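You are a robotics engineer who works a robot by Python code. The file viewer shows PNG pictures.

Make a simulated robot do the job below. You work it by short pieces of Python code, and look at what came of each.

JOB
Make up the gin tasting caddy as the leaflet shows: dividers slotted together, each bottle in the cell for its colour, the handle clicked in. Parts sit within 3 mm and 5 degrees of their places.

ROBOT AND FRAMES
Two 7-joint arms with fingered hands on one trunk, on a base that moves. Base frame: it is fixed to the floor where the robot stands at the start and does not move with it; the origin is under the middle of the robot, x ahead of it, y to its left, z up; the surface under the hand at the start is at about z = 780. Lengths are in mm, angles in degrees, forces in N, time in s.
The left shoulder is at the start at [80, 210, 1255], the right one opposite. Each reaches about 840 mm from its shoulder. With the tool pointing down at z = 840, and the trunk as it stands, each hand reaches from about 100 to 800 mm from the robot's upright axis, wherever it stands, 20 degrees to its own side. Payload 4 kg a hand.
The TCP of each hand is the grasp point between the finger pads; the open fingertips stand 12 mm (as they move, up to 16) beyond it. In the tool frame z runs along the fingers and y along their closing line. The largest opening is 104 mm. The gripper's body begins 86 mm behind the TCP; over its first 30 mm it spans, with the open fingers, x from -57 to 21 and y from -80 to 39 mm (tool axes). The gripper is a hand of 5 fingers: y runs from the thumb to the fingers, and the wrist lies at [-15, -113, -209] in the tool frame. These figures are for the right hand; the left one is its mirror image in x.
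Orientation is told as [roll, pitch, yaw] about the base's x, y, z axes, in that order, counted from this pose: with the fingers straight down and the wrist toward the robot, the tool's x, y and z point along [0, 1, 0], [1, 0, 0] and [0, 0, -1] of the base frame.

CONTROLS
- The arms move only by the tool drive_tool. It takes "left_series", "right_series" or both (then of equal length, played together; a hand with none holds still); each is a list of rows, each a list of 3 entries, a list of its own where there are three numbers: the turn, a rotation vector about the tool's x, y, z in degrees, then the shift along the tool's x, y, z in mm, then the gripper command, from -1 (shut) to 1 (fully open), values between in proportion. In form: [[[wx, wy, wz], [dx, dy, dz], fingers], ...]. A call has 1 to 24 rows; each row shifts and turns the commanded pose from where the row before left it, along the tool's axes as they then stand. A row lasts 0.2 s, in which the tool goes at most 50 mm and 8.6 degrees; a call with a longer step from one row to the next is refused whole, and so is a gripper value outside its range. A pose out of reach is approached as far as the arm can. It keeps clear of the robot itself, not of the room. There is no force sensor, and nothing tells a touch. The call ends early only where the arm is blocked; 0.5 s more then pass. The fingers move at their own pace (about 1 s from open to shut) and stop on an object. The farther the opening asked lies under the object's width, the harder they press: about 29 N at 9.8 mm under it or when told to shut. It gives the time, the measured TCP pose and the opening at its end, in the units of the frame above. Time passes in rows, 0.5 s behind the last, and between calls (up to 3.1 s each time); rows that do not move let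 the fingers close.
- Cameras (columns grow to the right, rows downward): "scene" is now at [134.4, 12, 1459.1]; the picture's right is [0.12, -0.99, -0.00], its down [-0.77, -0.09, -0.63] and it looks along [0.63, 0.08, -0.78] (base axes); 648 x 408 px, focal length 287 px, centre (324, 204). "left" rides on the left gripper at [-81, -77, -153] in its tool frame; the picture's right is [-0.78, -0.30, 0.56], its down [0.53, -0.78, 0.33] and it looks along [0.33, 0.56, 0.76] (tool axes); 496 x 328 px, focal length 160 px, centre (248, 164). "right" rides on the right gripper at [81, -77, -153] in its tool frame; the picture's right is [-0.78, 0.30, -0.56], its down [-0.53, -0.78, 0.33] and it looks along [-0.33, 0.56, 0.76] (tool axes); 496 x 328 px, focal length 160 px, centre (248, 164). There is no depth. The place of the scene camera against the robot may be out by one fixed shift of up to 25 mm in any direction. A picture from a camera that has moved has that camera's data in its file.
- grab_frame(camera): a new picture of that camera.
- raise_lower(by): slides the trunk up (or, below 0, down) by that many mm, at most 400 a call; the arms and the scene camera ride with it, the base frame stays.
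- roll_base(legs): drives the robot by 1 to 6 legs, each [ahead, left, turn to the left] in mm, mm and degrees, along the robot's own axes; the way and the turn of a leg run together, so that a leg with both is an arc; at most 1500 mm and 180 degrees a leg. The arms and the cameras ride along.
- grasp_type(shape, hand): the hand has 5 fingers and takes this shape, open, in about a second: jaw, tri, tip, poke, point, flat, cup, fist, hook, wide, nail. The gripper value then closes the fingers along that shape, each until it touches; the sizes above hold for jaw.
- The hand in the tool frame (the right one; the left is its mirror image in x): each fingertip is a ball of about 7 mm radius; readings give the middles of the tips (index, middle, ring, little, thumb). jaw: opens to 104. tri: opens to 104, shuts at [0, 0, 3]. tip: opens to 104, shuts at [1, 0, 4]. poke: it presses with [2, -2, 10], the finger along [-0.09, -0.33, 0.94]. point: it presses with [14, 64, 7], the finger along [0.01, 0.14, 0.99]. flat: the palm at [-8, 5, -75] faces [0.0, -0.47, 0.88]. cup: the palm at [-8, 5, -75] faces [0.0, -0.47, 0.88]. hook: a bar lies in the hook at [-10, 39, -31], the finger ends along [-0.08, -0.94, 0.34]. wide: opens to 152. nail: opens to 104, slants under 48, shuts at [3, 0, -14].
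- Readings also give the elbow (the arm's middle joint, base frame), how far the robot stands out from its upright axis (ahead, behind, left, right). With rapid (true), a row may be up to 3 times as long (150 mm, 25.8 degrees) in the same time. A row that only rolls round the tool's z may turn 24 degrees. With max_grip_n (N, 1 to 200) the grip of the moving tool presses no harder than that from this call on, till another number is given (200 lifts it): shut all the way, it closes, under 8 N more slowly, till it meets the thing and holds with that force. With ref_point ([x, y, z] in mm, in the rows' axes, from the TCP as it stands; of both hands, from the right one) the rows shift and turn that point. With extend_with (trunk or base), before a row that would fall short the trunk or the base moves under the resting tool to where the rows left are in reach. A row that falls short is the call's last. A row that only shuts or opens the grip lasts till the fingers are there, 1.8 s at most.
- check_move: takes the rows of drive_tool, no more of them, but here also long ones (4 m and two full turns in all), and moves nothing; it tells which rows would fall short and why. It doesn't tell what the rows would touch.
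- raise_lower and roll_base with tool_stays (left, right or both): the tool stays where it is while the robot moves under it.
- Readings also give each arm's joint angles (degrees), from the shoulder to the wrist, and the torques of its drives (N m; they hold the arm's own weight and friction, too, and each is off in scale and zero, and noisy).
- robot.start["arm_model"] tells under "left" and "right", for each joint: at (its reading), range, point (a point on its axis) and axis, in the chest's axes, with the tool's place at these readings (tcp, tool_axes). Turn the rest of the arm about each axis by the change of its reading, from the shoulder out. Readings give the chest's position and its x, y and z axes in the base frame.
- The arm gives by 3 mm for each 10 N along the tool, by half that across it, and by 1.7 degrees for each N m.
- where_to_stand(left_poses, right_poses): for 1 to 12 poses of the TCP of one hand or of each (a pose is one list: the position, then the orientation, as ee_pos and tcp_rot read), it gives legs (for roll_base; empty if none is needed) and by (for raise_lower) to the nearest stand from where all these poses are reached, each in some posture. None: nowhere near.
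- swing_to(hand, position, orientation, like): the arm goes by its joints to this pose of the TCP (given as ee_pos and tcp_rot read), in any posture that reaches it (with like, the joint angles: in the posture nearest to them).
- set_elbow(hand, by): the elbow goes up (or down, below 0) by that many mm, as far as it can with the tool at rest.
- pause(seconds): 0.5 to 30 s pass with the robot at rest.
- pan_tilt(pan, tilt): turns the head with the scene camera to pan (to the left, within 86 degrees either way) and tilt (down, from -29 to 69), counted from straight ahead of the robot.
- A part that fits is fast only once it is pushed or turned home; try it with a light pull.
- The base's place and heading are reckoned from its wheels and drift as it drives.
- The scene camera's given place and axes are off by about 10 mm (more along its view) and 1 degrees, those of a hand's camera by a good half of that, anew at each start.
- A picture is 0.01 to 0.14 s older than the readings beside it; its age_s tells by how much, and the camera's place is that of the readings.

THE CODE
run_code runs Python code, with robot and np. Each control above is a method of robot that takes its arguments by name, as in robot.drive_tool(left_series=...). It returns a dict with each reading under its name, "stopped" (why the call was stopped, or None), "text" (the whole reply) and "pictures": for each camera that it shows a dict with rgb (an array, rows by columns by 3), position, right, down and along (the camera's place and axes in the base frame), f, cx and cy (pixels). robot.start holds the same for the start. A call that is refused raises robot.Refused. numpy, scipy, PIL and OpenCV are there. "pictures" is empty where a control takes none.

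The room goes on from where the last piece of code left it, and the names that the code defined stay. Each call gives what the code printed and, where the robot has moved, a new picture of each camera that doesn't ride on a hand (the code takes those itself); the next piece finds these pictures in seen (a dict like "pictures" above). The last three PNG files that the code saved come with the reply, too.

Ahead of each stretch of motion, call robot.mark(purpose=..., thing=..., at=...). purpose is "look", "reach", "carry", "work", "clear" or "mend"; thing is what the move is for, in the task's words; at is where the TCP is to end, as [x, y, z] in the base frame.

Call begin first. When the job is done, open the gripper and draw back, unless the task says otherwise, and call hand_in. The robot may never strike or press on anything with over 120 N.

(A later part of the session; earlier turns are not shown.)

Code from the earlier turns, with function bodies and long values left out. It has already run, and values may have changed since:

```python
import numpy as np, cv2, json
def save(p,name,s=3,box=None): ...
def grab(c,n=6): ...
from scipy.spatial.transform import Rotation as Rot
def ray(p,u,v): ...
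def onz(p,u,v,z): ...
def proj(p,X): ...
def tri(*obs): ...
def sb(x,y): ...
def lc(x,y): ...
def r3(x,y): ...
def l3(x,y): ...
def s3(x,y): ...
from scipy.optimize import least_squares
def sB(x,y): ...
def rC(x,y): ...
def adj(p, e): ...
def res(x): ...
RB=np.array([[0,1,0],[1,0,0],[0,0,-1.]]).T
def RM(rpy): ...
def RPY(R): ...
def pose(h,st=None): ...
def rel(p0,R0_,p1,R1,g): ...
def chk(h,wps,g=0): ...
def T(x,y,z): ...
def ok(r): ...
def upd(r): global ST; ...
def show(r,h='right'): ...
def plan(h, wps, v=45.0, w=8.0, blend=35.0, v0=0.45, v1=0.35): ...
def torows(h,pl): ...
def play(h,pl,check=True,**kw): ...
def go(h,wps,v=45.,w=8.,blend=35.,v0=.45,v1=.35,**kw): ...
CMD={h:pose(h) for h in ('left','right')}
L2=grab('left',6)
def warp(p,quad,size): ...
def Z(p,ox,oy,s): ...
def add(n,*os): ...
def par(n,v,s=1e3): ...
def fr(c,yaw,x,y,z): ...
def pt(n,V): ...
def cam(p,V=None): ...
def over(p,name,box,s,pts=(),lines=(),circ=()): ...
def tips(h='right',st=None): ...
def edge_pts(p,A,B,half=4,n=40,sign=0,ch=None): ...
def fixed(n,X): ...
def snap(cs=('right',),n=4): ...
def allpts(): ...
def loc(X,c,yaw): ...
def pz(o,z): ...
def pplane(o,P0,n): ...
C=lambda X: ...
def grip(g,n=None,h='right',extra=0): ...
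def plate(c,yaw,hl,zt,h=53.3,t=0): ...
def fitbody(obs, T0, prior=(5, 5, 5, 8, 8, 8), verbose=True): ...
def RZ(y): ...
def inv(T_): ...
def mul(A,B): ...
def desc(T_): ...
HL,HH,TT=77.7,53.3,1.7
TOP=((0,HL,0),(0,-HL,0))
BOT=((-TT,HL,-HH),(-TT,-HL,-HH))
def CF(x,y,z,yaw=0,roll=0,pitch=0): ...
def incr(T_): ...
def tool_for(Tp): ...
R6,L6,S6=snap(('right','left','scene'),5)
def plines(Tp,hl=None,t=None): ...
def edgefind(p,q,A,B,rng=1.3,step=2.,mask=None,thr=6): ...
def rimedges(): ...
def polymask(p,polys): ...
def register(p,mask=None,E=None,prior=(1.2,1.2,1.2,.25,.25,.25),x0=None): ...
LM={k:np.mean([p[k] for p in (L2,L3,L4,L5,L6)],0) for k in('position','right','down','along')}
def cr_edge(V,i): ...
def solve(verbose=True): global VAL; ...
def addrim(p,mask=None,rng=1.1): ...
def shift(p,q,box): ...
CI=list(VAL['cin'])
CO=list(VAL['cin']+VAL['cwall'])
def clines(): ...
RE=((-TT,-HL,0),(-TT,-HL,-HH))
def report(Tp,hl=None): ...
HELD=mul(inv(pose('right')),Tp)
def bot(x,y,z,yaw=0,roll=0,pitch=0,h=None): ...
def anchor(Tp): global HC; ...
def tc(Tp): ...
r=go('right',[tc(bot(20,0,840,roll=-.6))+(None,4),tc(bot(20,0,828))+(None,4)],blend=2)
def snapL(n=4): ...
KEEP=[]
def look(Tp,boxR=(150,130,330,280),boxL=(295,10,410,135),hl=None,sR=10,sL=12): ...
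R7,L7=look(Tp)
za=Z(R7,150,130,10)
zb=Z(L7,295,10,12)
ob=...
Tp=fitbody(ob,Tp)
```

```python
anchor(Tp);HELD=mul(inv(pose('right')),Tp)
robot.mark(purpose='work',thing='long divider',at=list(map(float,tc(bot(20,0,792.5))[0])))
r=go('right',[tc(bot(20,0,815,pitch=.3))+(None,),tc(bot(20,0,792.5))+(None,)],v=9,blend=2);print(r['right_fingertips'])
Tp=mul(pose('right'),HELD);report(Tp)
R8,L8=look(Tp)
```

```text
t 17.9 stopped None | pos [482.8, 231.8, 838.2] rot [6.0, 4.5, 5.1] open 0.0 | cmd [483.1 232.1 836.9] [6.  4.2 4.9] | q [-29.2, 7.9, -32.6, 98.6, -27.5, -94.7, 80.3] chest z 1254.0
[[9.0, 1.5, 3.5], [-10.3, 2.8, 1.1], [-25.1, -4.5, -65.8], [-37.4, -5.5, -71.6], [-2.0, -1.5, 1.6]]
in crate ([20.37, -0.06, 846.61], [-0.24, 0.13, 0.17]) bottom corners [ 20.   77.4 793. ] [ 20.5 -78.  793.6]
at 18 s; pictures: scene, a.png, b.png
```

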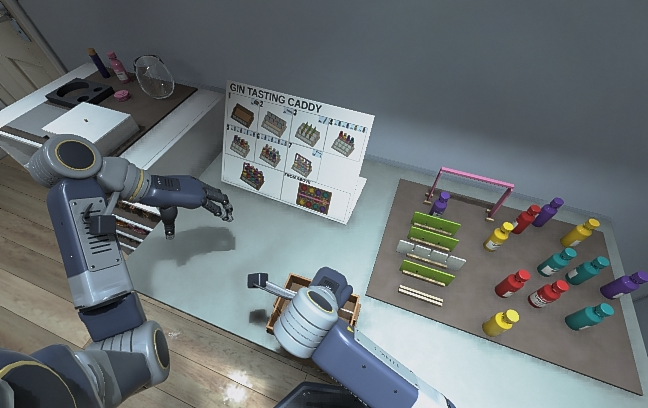

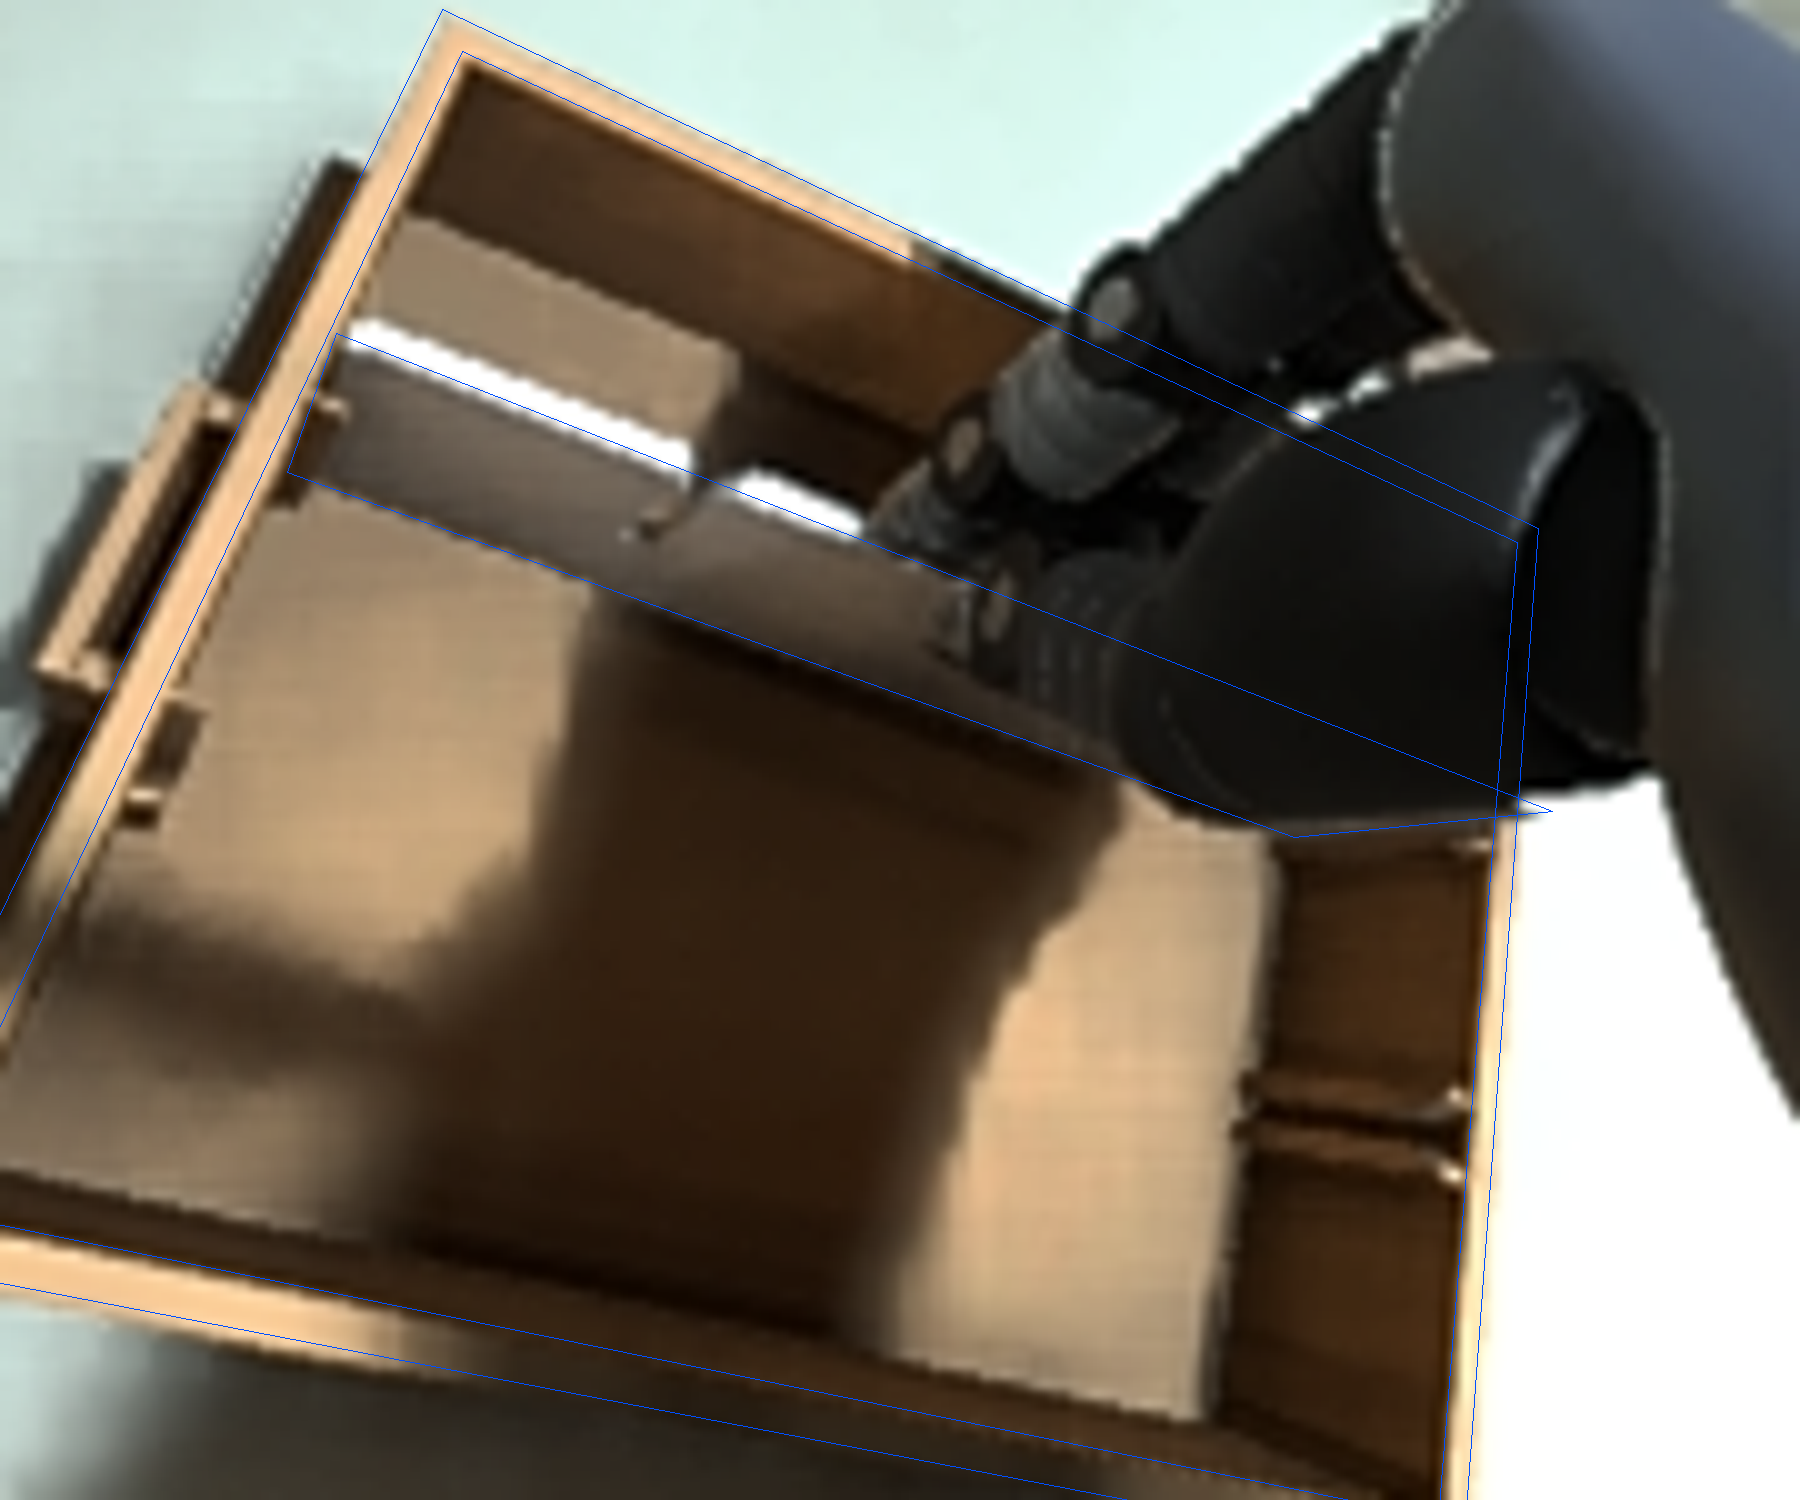

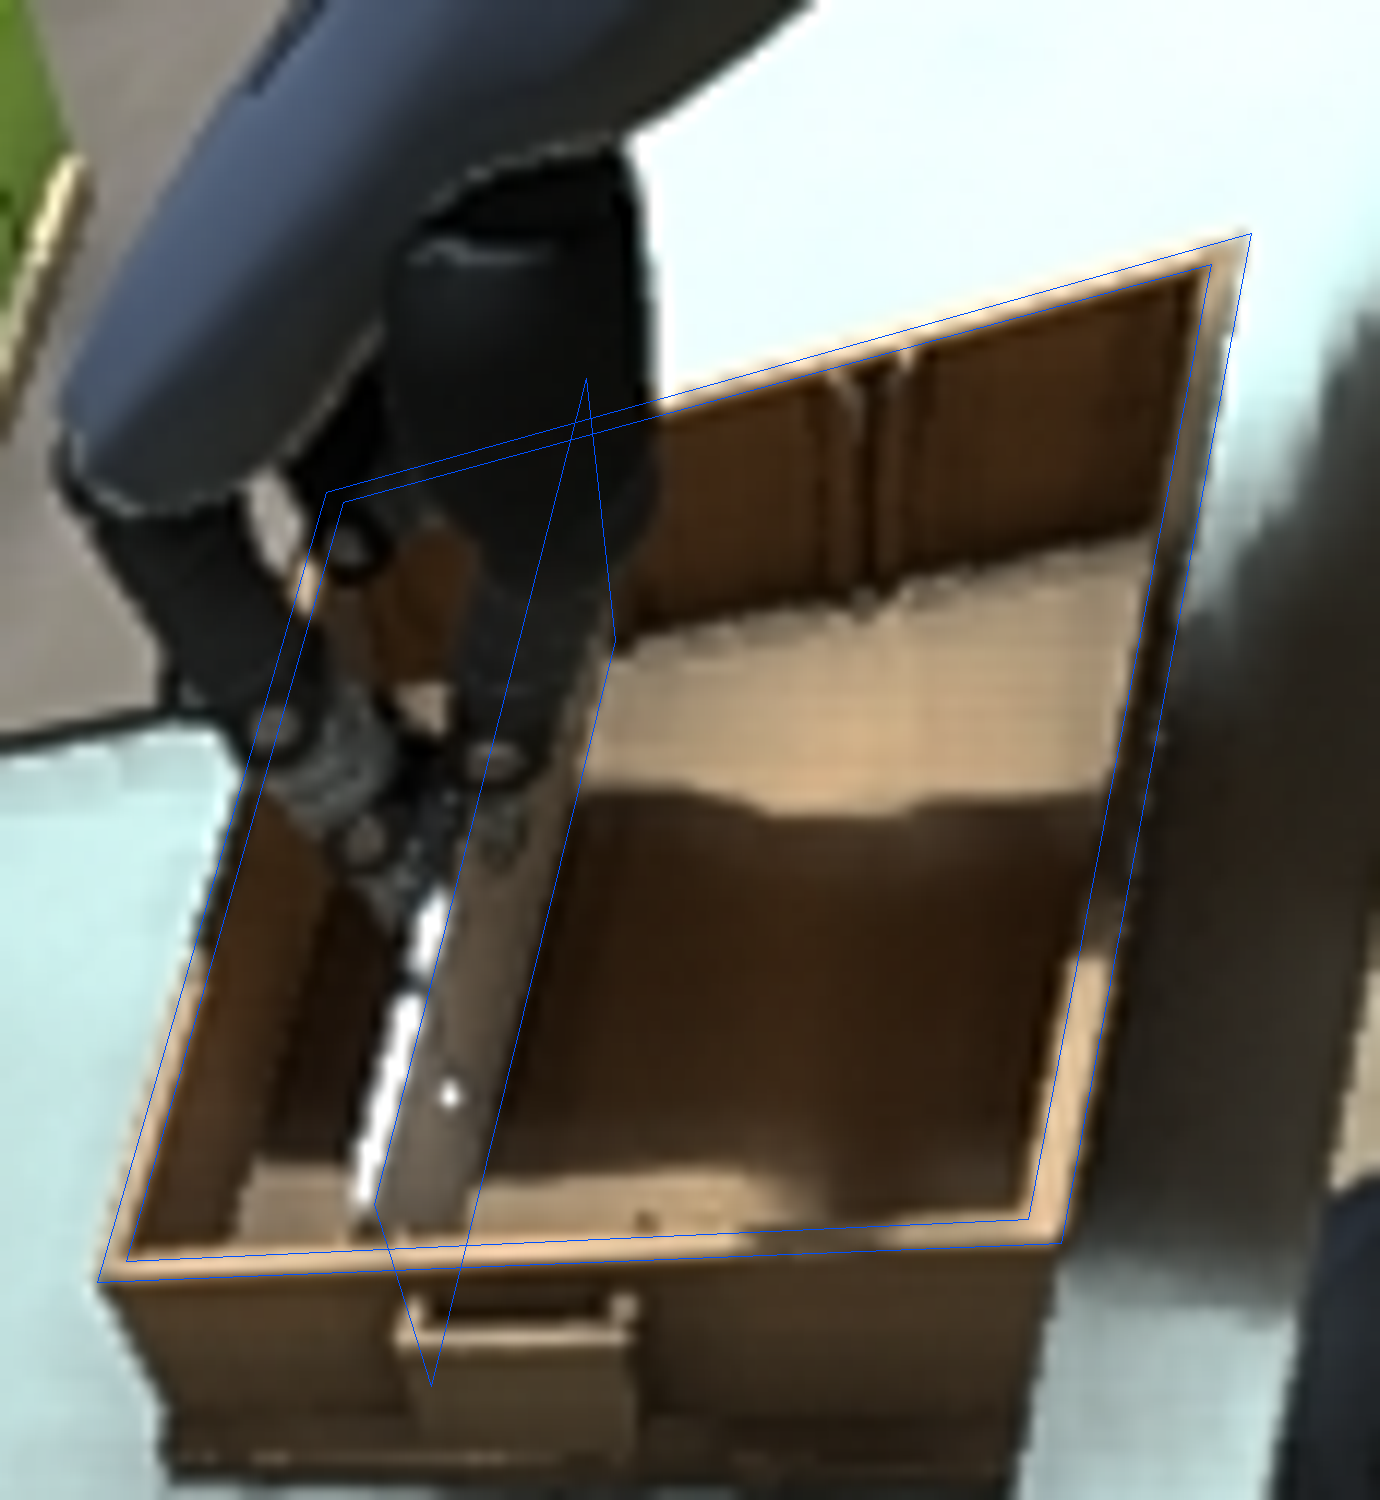

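```python
ry=VAL['ryaw'][0]
robot.mark(purpose='clear',thing='long divider',at=list(map(float,CMD['right'][0]+[0,0,45])))
r=grip(-0.55)
g_=fr(VAL['w2'],ry,0,20,833);Rg=RM((0,0,ry))
robot.mark(purpose='reach',thing='long divider',at=list(map(float,g_)))
r=go('right',[(CMD['right'][0]+[0,0,55],None,None,25),(g_+[0,0,55],Rg,None),(g_,Rg,None,20)],blend=22)
print(loc(pose('right')[0],VAL['w2'],ry),r['right_fingertips'])
R9=snap();L9=snapL();S9=snap(('scene',))
Tp=fr(VAL['w2'],ry,0,0,VAL['ddim'][2]),RZ(ry)
over(R9,'a.png',(170,130,330,240),11,lines=plines(Tp),circ=[(x,7) for x in tips()[[0,1,4]]])
over(L9,'b.png',(295,10,410,135),12,lines=plines(bot(20,0,792.5))+clines());
over(S9,'c.png',(258,265,370,370),12,lines=plines(bot(20,0,792.5))+clines());
```

```text
t 19.6 stopped None | pos [481.4, 233.2, 839.6] rot [6.0, 4.2, 5.2] open 29.2 | cmd [483.1 232.1 836.9] [6.  4.2 4.9] | q [-29.4, 7.8, -32.8, 98.7, -27.8, -94.8, 80.5] chest z 1255.8
[[9.4, 19.7, 3.9], [-7.6, 23.8, 5.8], [-25.5, -6.9, -56.1], [-37.1, -8.4, -62.2], [1.3, -36.1, 4.1]]
t 22.9 stopped None | pos [726.3, 85.4, 833.5] rot [0.5, 0.0, 11.2] open 22.6 | cmd [724.9  85.7 833. ] [ 0.   0.  11.3] | q [2.5, 6.4, -9.2, 97.1, -12.5, -68.8, 22.8] chest z 1254.9
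[  1.3  19.4 833.5] [[9.6, 18.7, 4.0], [-9.2, 18.8, 4.8], [-24.9, -7.4, -55.0], [-37.1, -8.4, -62.2], [0.0, -20.6, 3.0]]
at 23 s; pictures: scene, a.png, b.png, c.png
```

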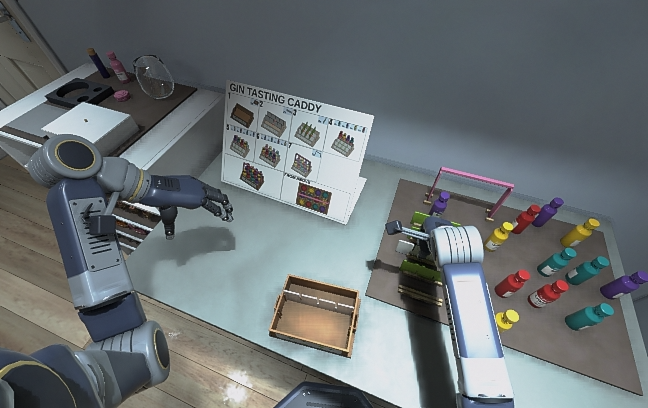

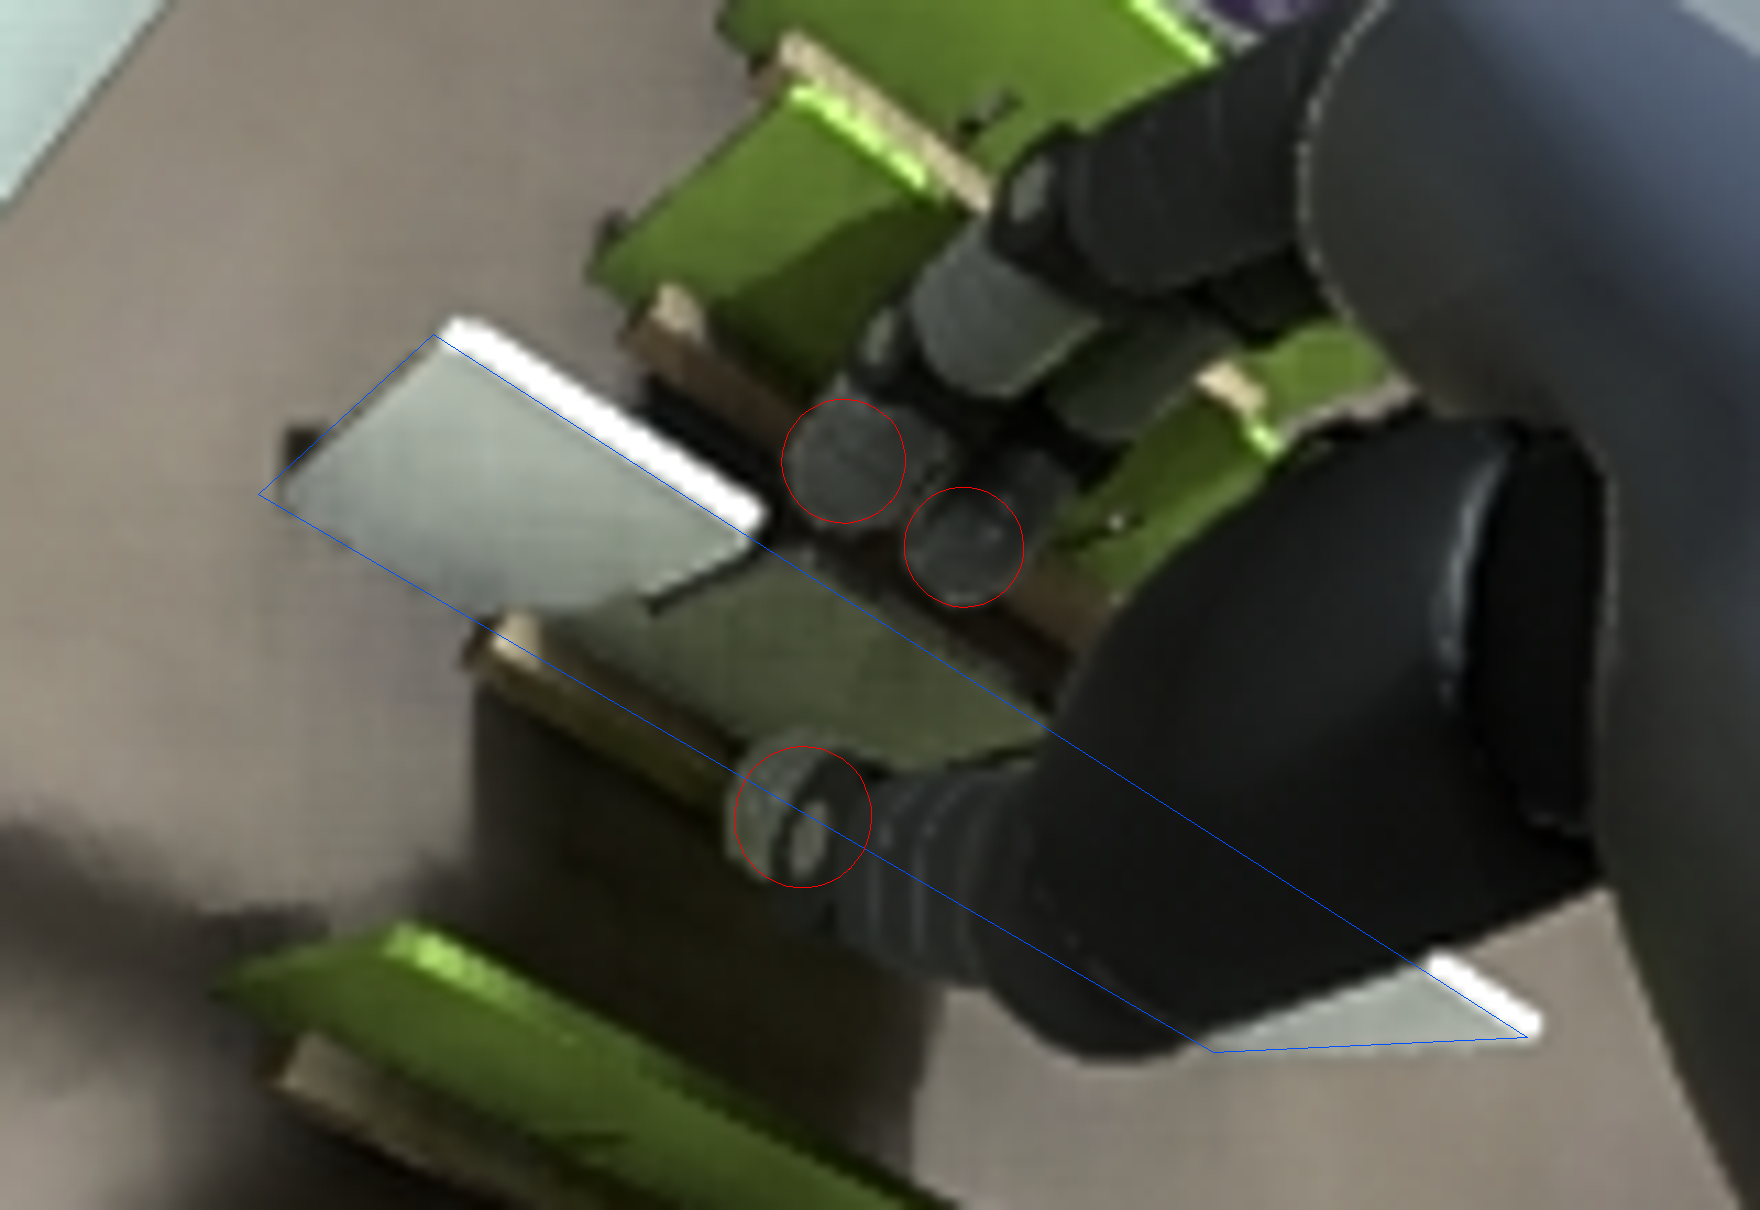

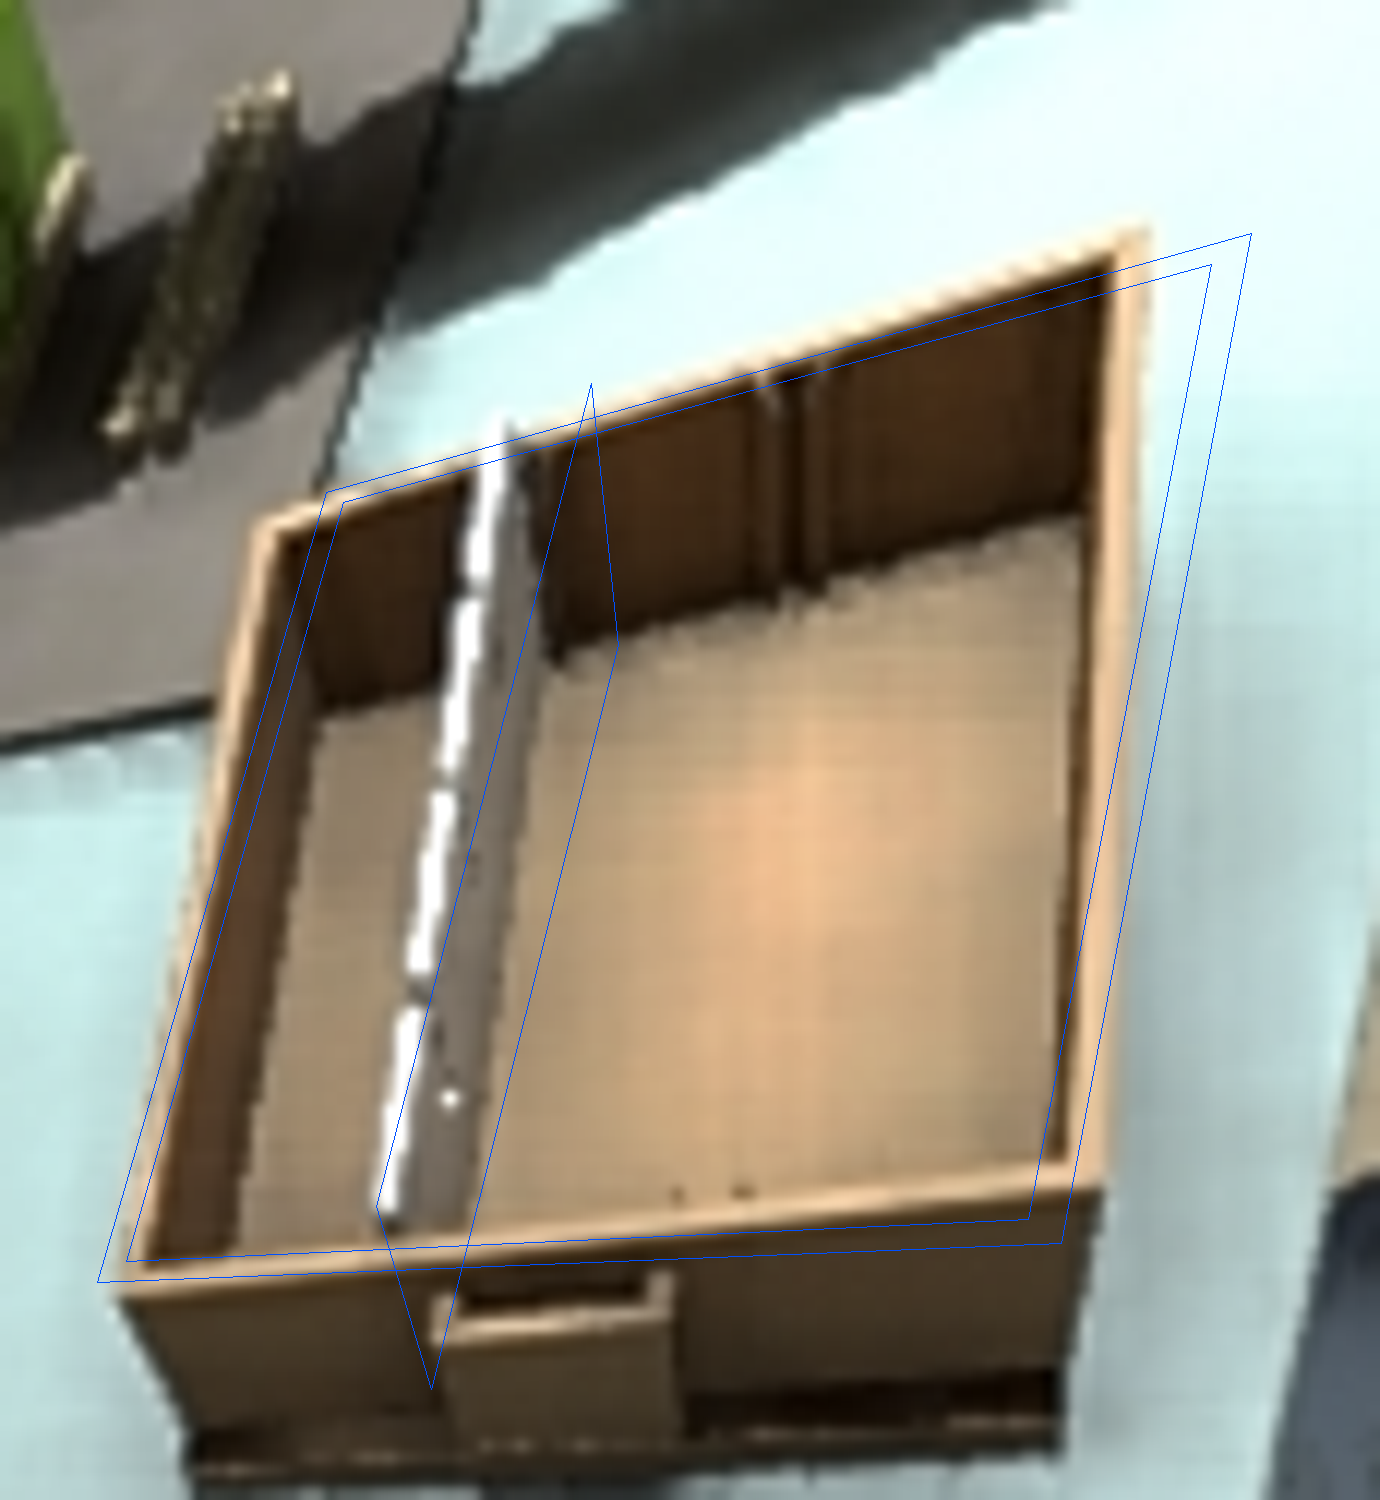

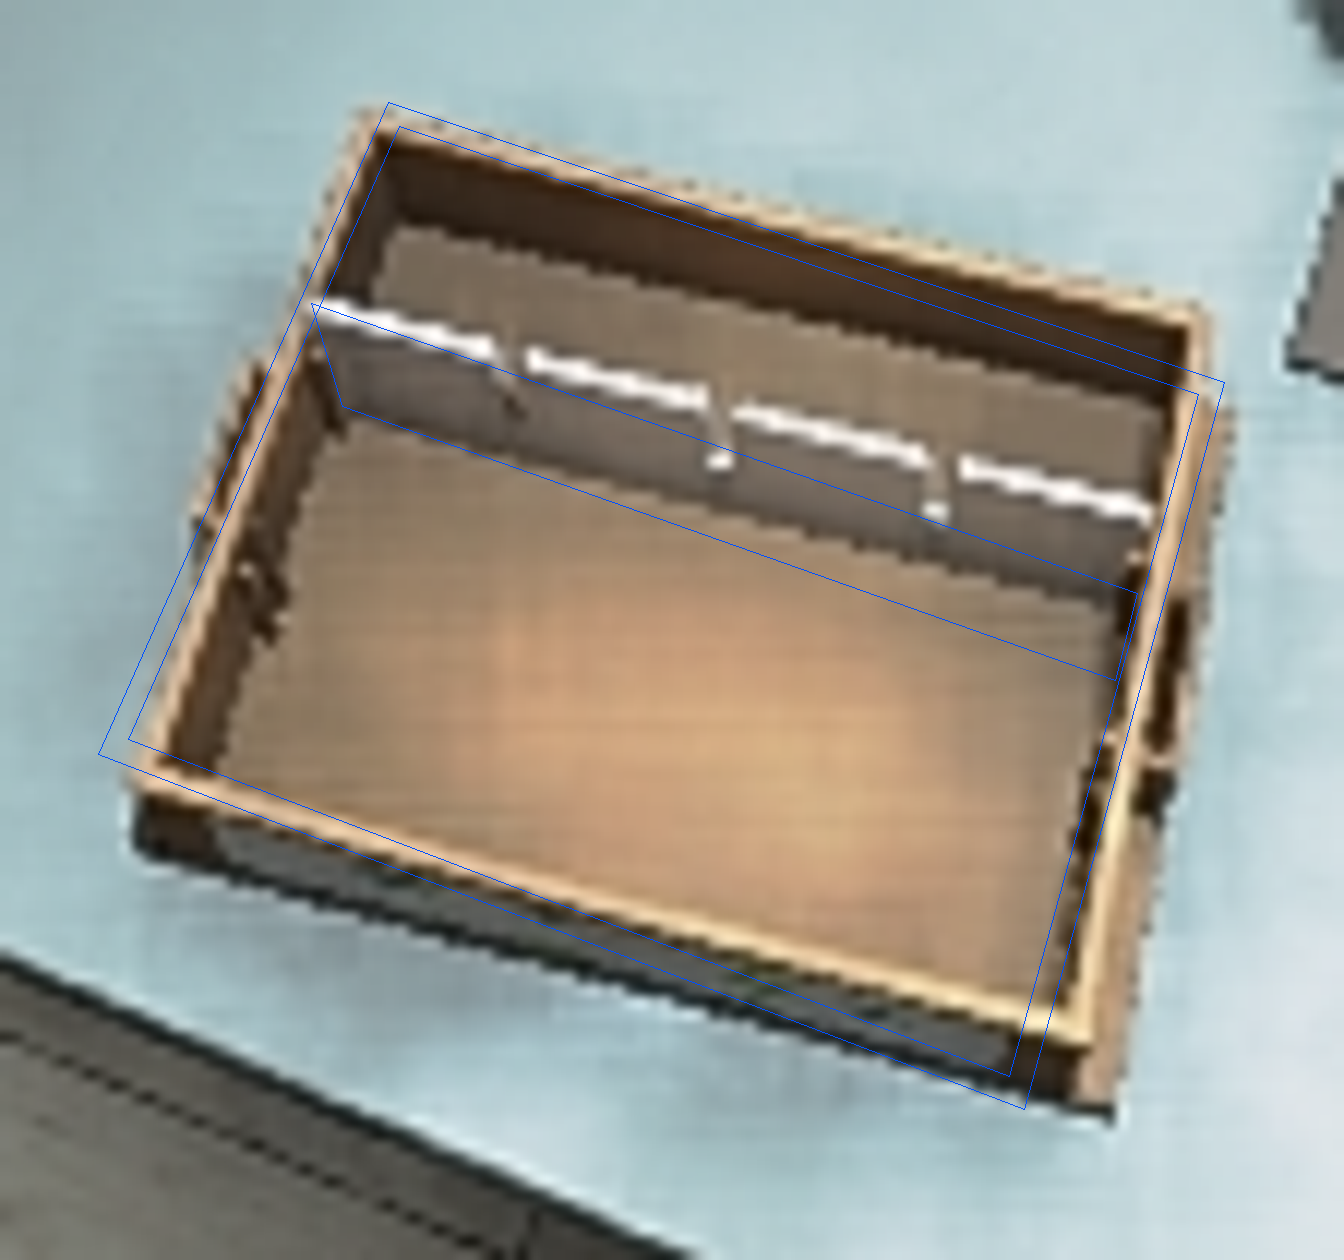

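```python
CR=np.array(VAL['crate']);ZR=float(VAL['cdim'][2])
def CF(x,y,z,yaw=0,roll=0,pitch=0):
    return fr(CR,CR[2],x,y,z),RZ(CR[2]+yaw)@Rot.from_euler('xy',[roll,pitch],degrees=True).as_matrix()
SG=dict(FL=(1,1),FR=(1,-1),NR=(-1,-1),NL=(-1,1))
def crate_pts(obs):
    global CR
    def f(x): return np.concatenate([proj(cam(o[0]),fr(x,x[2],SG[k][0]*(CI[0]+1.9),SG[k][1]*(CI[1]+1.9),ZR))[0]-o[1:] for k,o in obs])
    s=least_squares(f,CR);CR=s.x;print('crate',CR.round(2).tolist(),'res',s.fun)
def crate_edges(views,masks=None):
    global CR
    masks=masks or [None]*len(views);qs=[cam(p) for p in views]
    def E(x): return [[fr(x,x[2],a*s_[0],b*s_[1],ZR) for s_ in(list(SG.values())[i],list(SG.values())[(i+1)%4])] for a,b in(CI,CO) for i in range(4)]
    for rng in(1.2,1.):
        D=[[edgefind(p,q,A,B,rng,mask=m) for A,B in E(CR)] for p,q,m in zip(views,qs,masks)]
        def f(x):
            r=[]
            for q,Ds in zip(qs,D):
                for (A,B),U in zip(E(x),Ds):
                    a,b=proj(q,[A,B]);t=(b-a)/np.linalg.norm(b-a);r.append(t[0]*(U[:,1]-a[1])-t[1]*(U[:,0]-a[0]))
            return np.concatenate(r)/.3
        s=least_squares(f,CR,loss='soft_l1');CR=s.x
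    print('crate',CR.round(2).tolist(),'n',len(s.fun),'med px',round(float(np.median(np.abs(s.fun))*.3),2))
zb=Z(L9,295,10,12);zc=Z(S9,258,265,12)
crate_pts([('FR',zb(268,528)),('NR',zb(1132,243)),('NL',zb(1086,1172)),('FL',zb(128,1280)),('FL',zc(372,118)),('FR',zc(1200,317)),('NR',zc(1082,1028)),('NL',zc(143,775))])
crate_edges([L9]);crate_edges([S9]);crate_edges([L9,S9])
ob=[(zb(386,1215),(0,HL,0)),(zb(420,965),TOP),(zb(468,610),TOP),(zb(490,470),TOP),(zb(545,700),BOT),(zb(480,1180),BOT),(zc(308,305),(0,HL,0)),(zc(1150,513),(0,-HL,0)),(zc(620,382),TOP),(zc(720,460),(0,0,-27)),(zc(935,510),(0,-40,-27)),(zc(500,460),BOT),(zc(1000,585),BOT)]
report(fitbody(ob,bot(20,0,792.5)))
r=grip(-1,8)
R10=snap();over(R10,'a.png',(170,130,330,240),11,lines=plines(Tp),circ=[(x,7) for x in tips()[[0,1,4]]]);
```

```text
crate [464.53, 226.45, 18.22] res [-0.3  0.4 -0.2 -0.1 -0.3  0.3 -0.1  0.7  0.   0.5  0.6  0.5 -0.1  0.3  0.4  0.3]
crate [464.46, 225.87, 18.12] n 229 med px 0.12
crate [464.56, 227.13, 18.21] n 211 med px 0.13
crate [464.42, 226.6, 18.2] n 425 med px 0.2
res [-0.8 -0.3  0.4 -0.2  0.2  0.6  0.2 -0.8  0.6 -0.1 -0.1 -0.5  0.5  0.1 -0.   0.6 -0.4 -0.1] 
sd [0.72, 0.46, 2.38, 1.55, 0.56, 0.49]
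in crate ([20.45, 1.37, 846.33], [-0.69, 0.47, 0.05]) bottom corners [ 19.9  78.4 792.1] [ 20.1 -77.  794. ]
t 24.2 stopped None | pos [726.3, 85.8, 833.6] rot [0.5, 0.0, 11.2] open 0.0 | cmd [724.9  85.7 833. ] [ 0.   0.  11.3] | q [2.5, 6.5, -9.2, 97.1, -12.5, -68.8, 23.0] chest z 1254.8
[[9.1, 4.6, 5.2], [-9.2, 5.6, 3.7], [-25.2, -7.7, -56.2], [-35.8, -8.4, -62.7], [-0.2, -8.7, 3.1]]
at 24 s; pictures: scene, a.png
```

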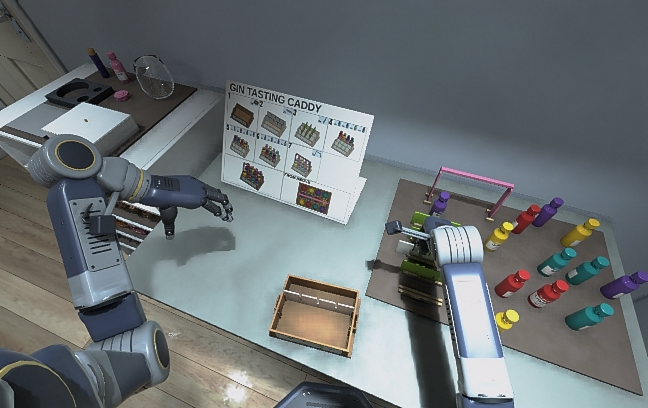

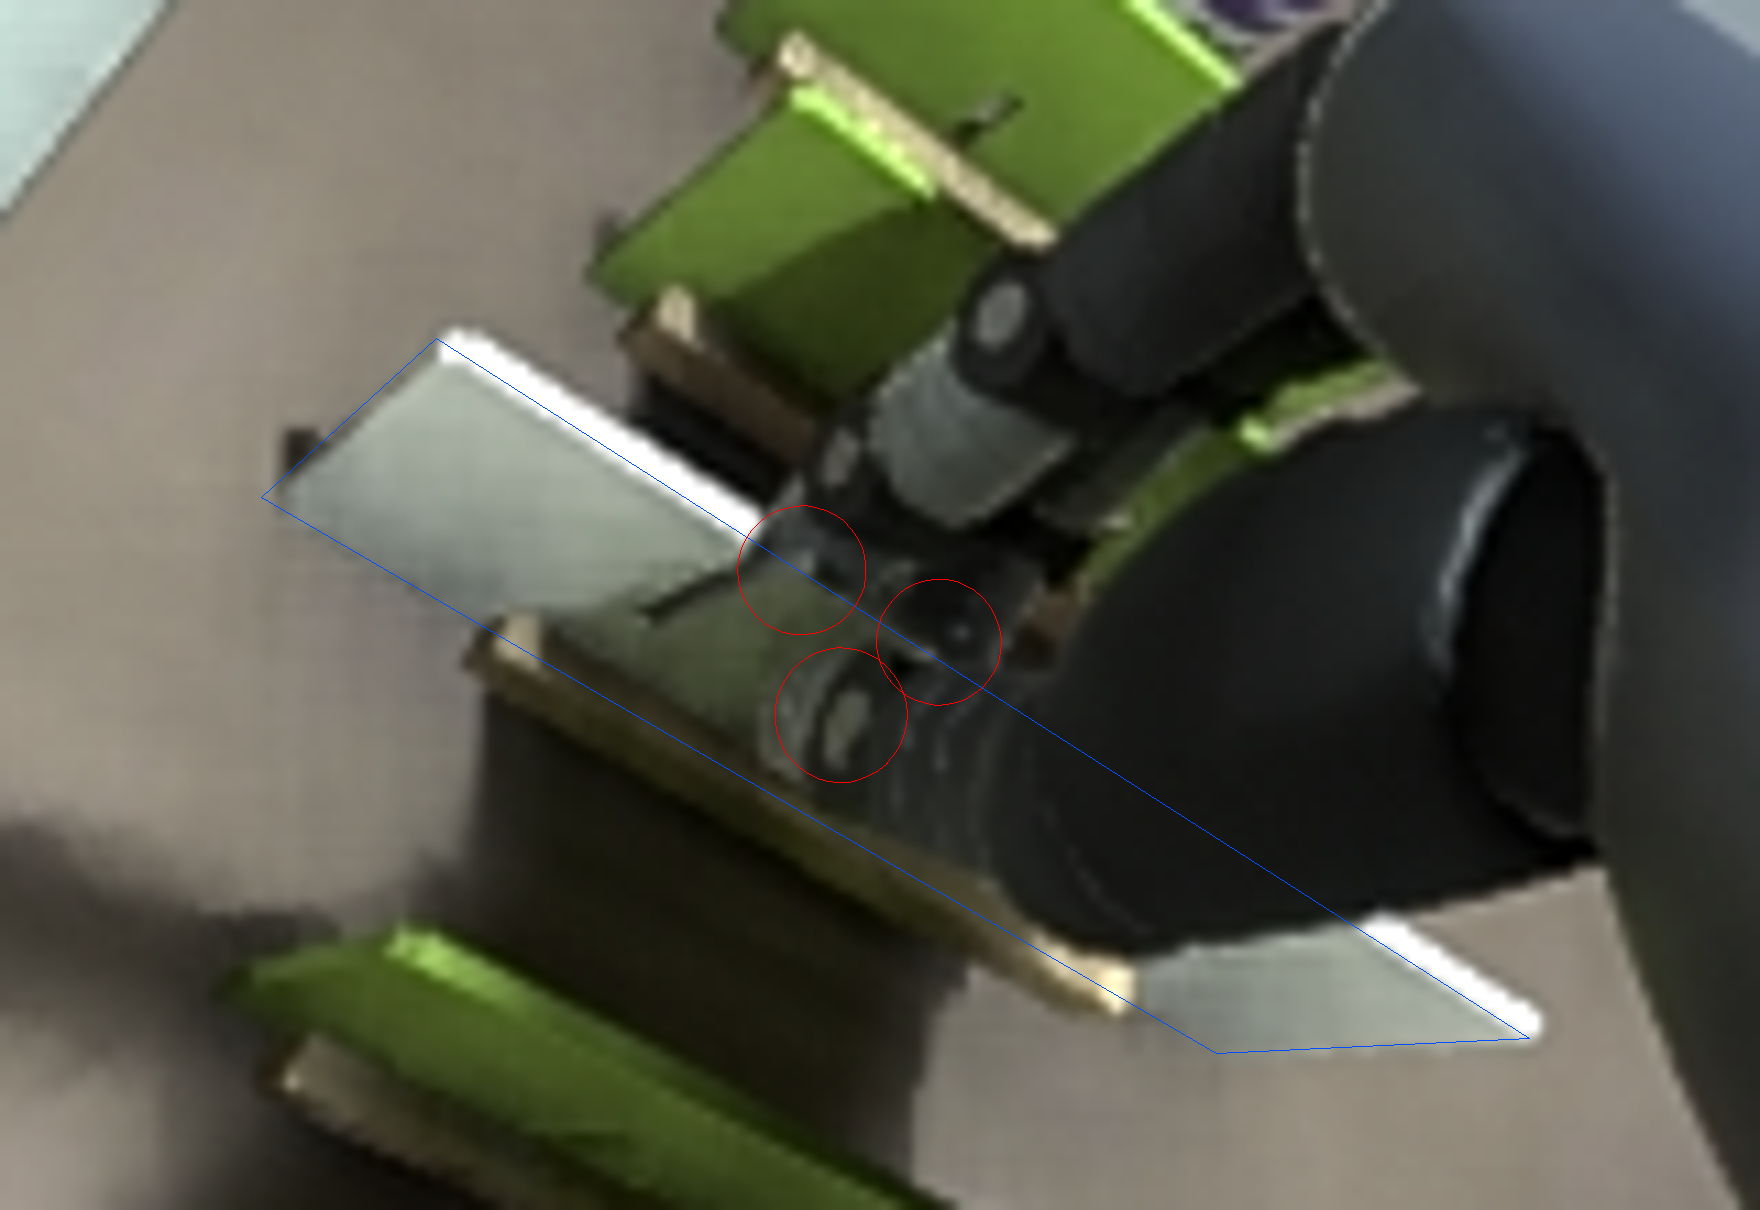

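```python
Tp=fr(VAL['w2'],ry,0,-.8,VAL['ddim'][2]),RZ(ry)
anchor(Tp);HELD=mul(inv(pose('right')),Tp)
B=tc(bot(-20,0,847));A=tc(bot(-20,0,866))
robot.mark(purpose='carry',thing='long divider',at=list(map(float,tc(bot(-20,0,793))[0])))
r=go('right',[(CMD['right'][0]+[0,0,82],None,None,28),A+(None,40),B+(None,14)],blend=16,w=5);print(r['right_fingertips'])
Tp=mul(pose('right'),HELD);report(Tp)
R11,L11=look(Tp,boxR=(150,120,330,260),boxL=(300,0,410,135),sR=11,sL=13)
```

```text
t 27.4 stopped None | pos [438.4, 239.1, 893.3] rot [0.0, 0.3, 17.9] open 0.0 | cmd [438.9 240.1 891.5] [ 0.   0.  18.2] | q [-37.5, 13.8, -36.2, 104.0, -29.6, -106.7, 70.7] chest z 1254.9
[[9.4, 3.4, 4.6], [-9.2, 5.6, 3.7], [-25.9, -3.6, -66.6], [-36.9, -6.5, -71.3], [0.9, -7.5, 3.1]]
in crate ([-22.27, -0.5, 901.73], [-0.5, 0.3, -0.22]) bottom corners [-22.2  76.7 847.8] [-22.8 -78.7 849.1]
at 27 s; pictures: scene, a.png, b.png
```

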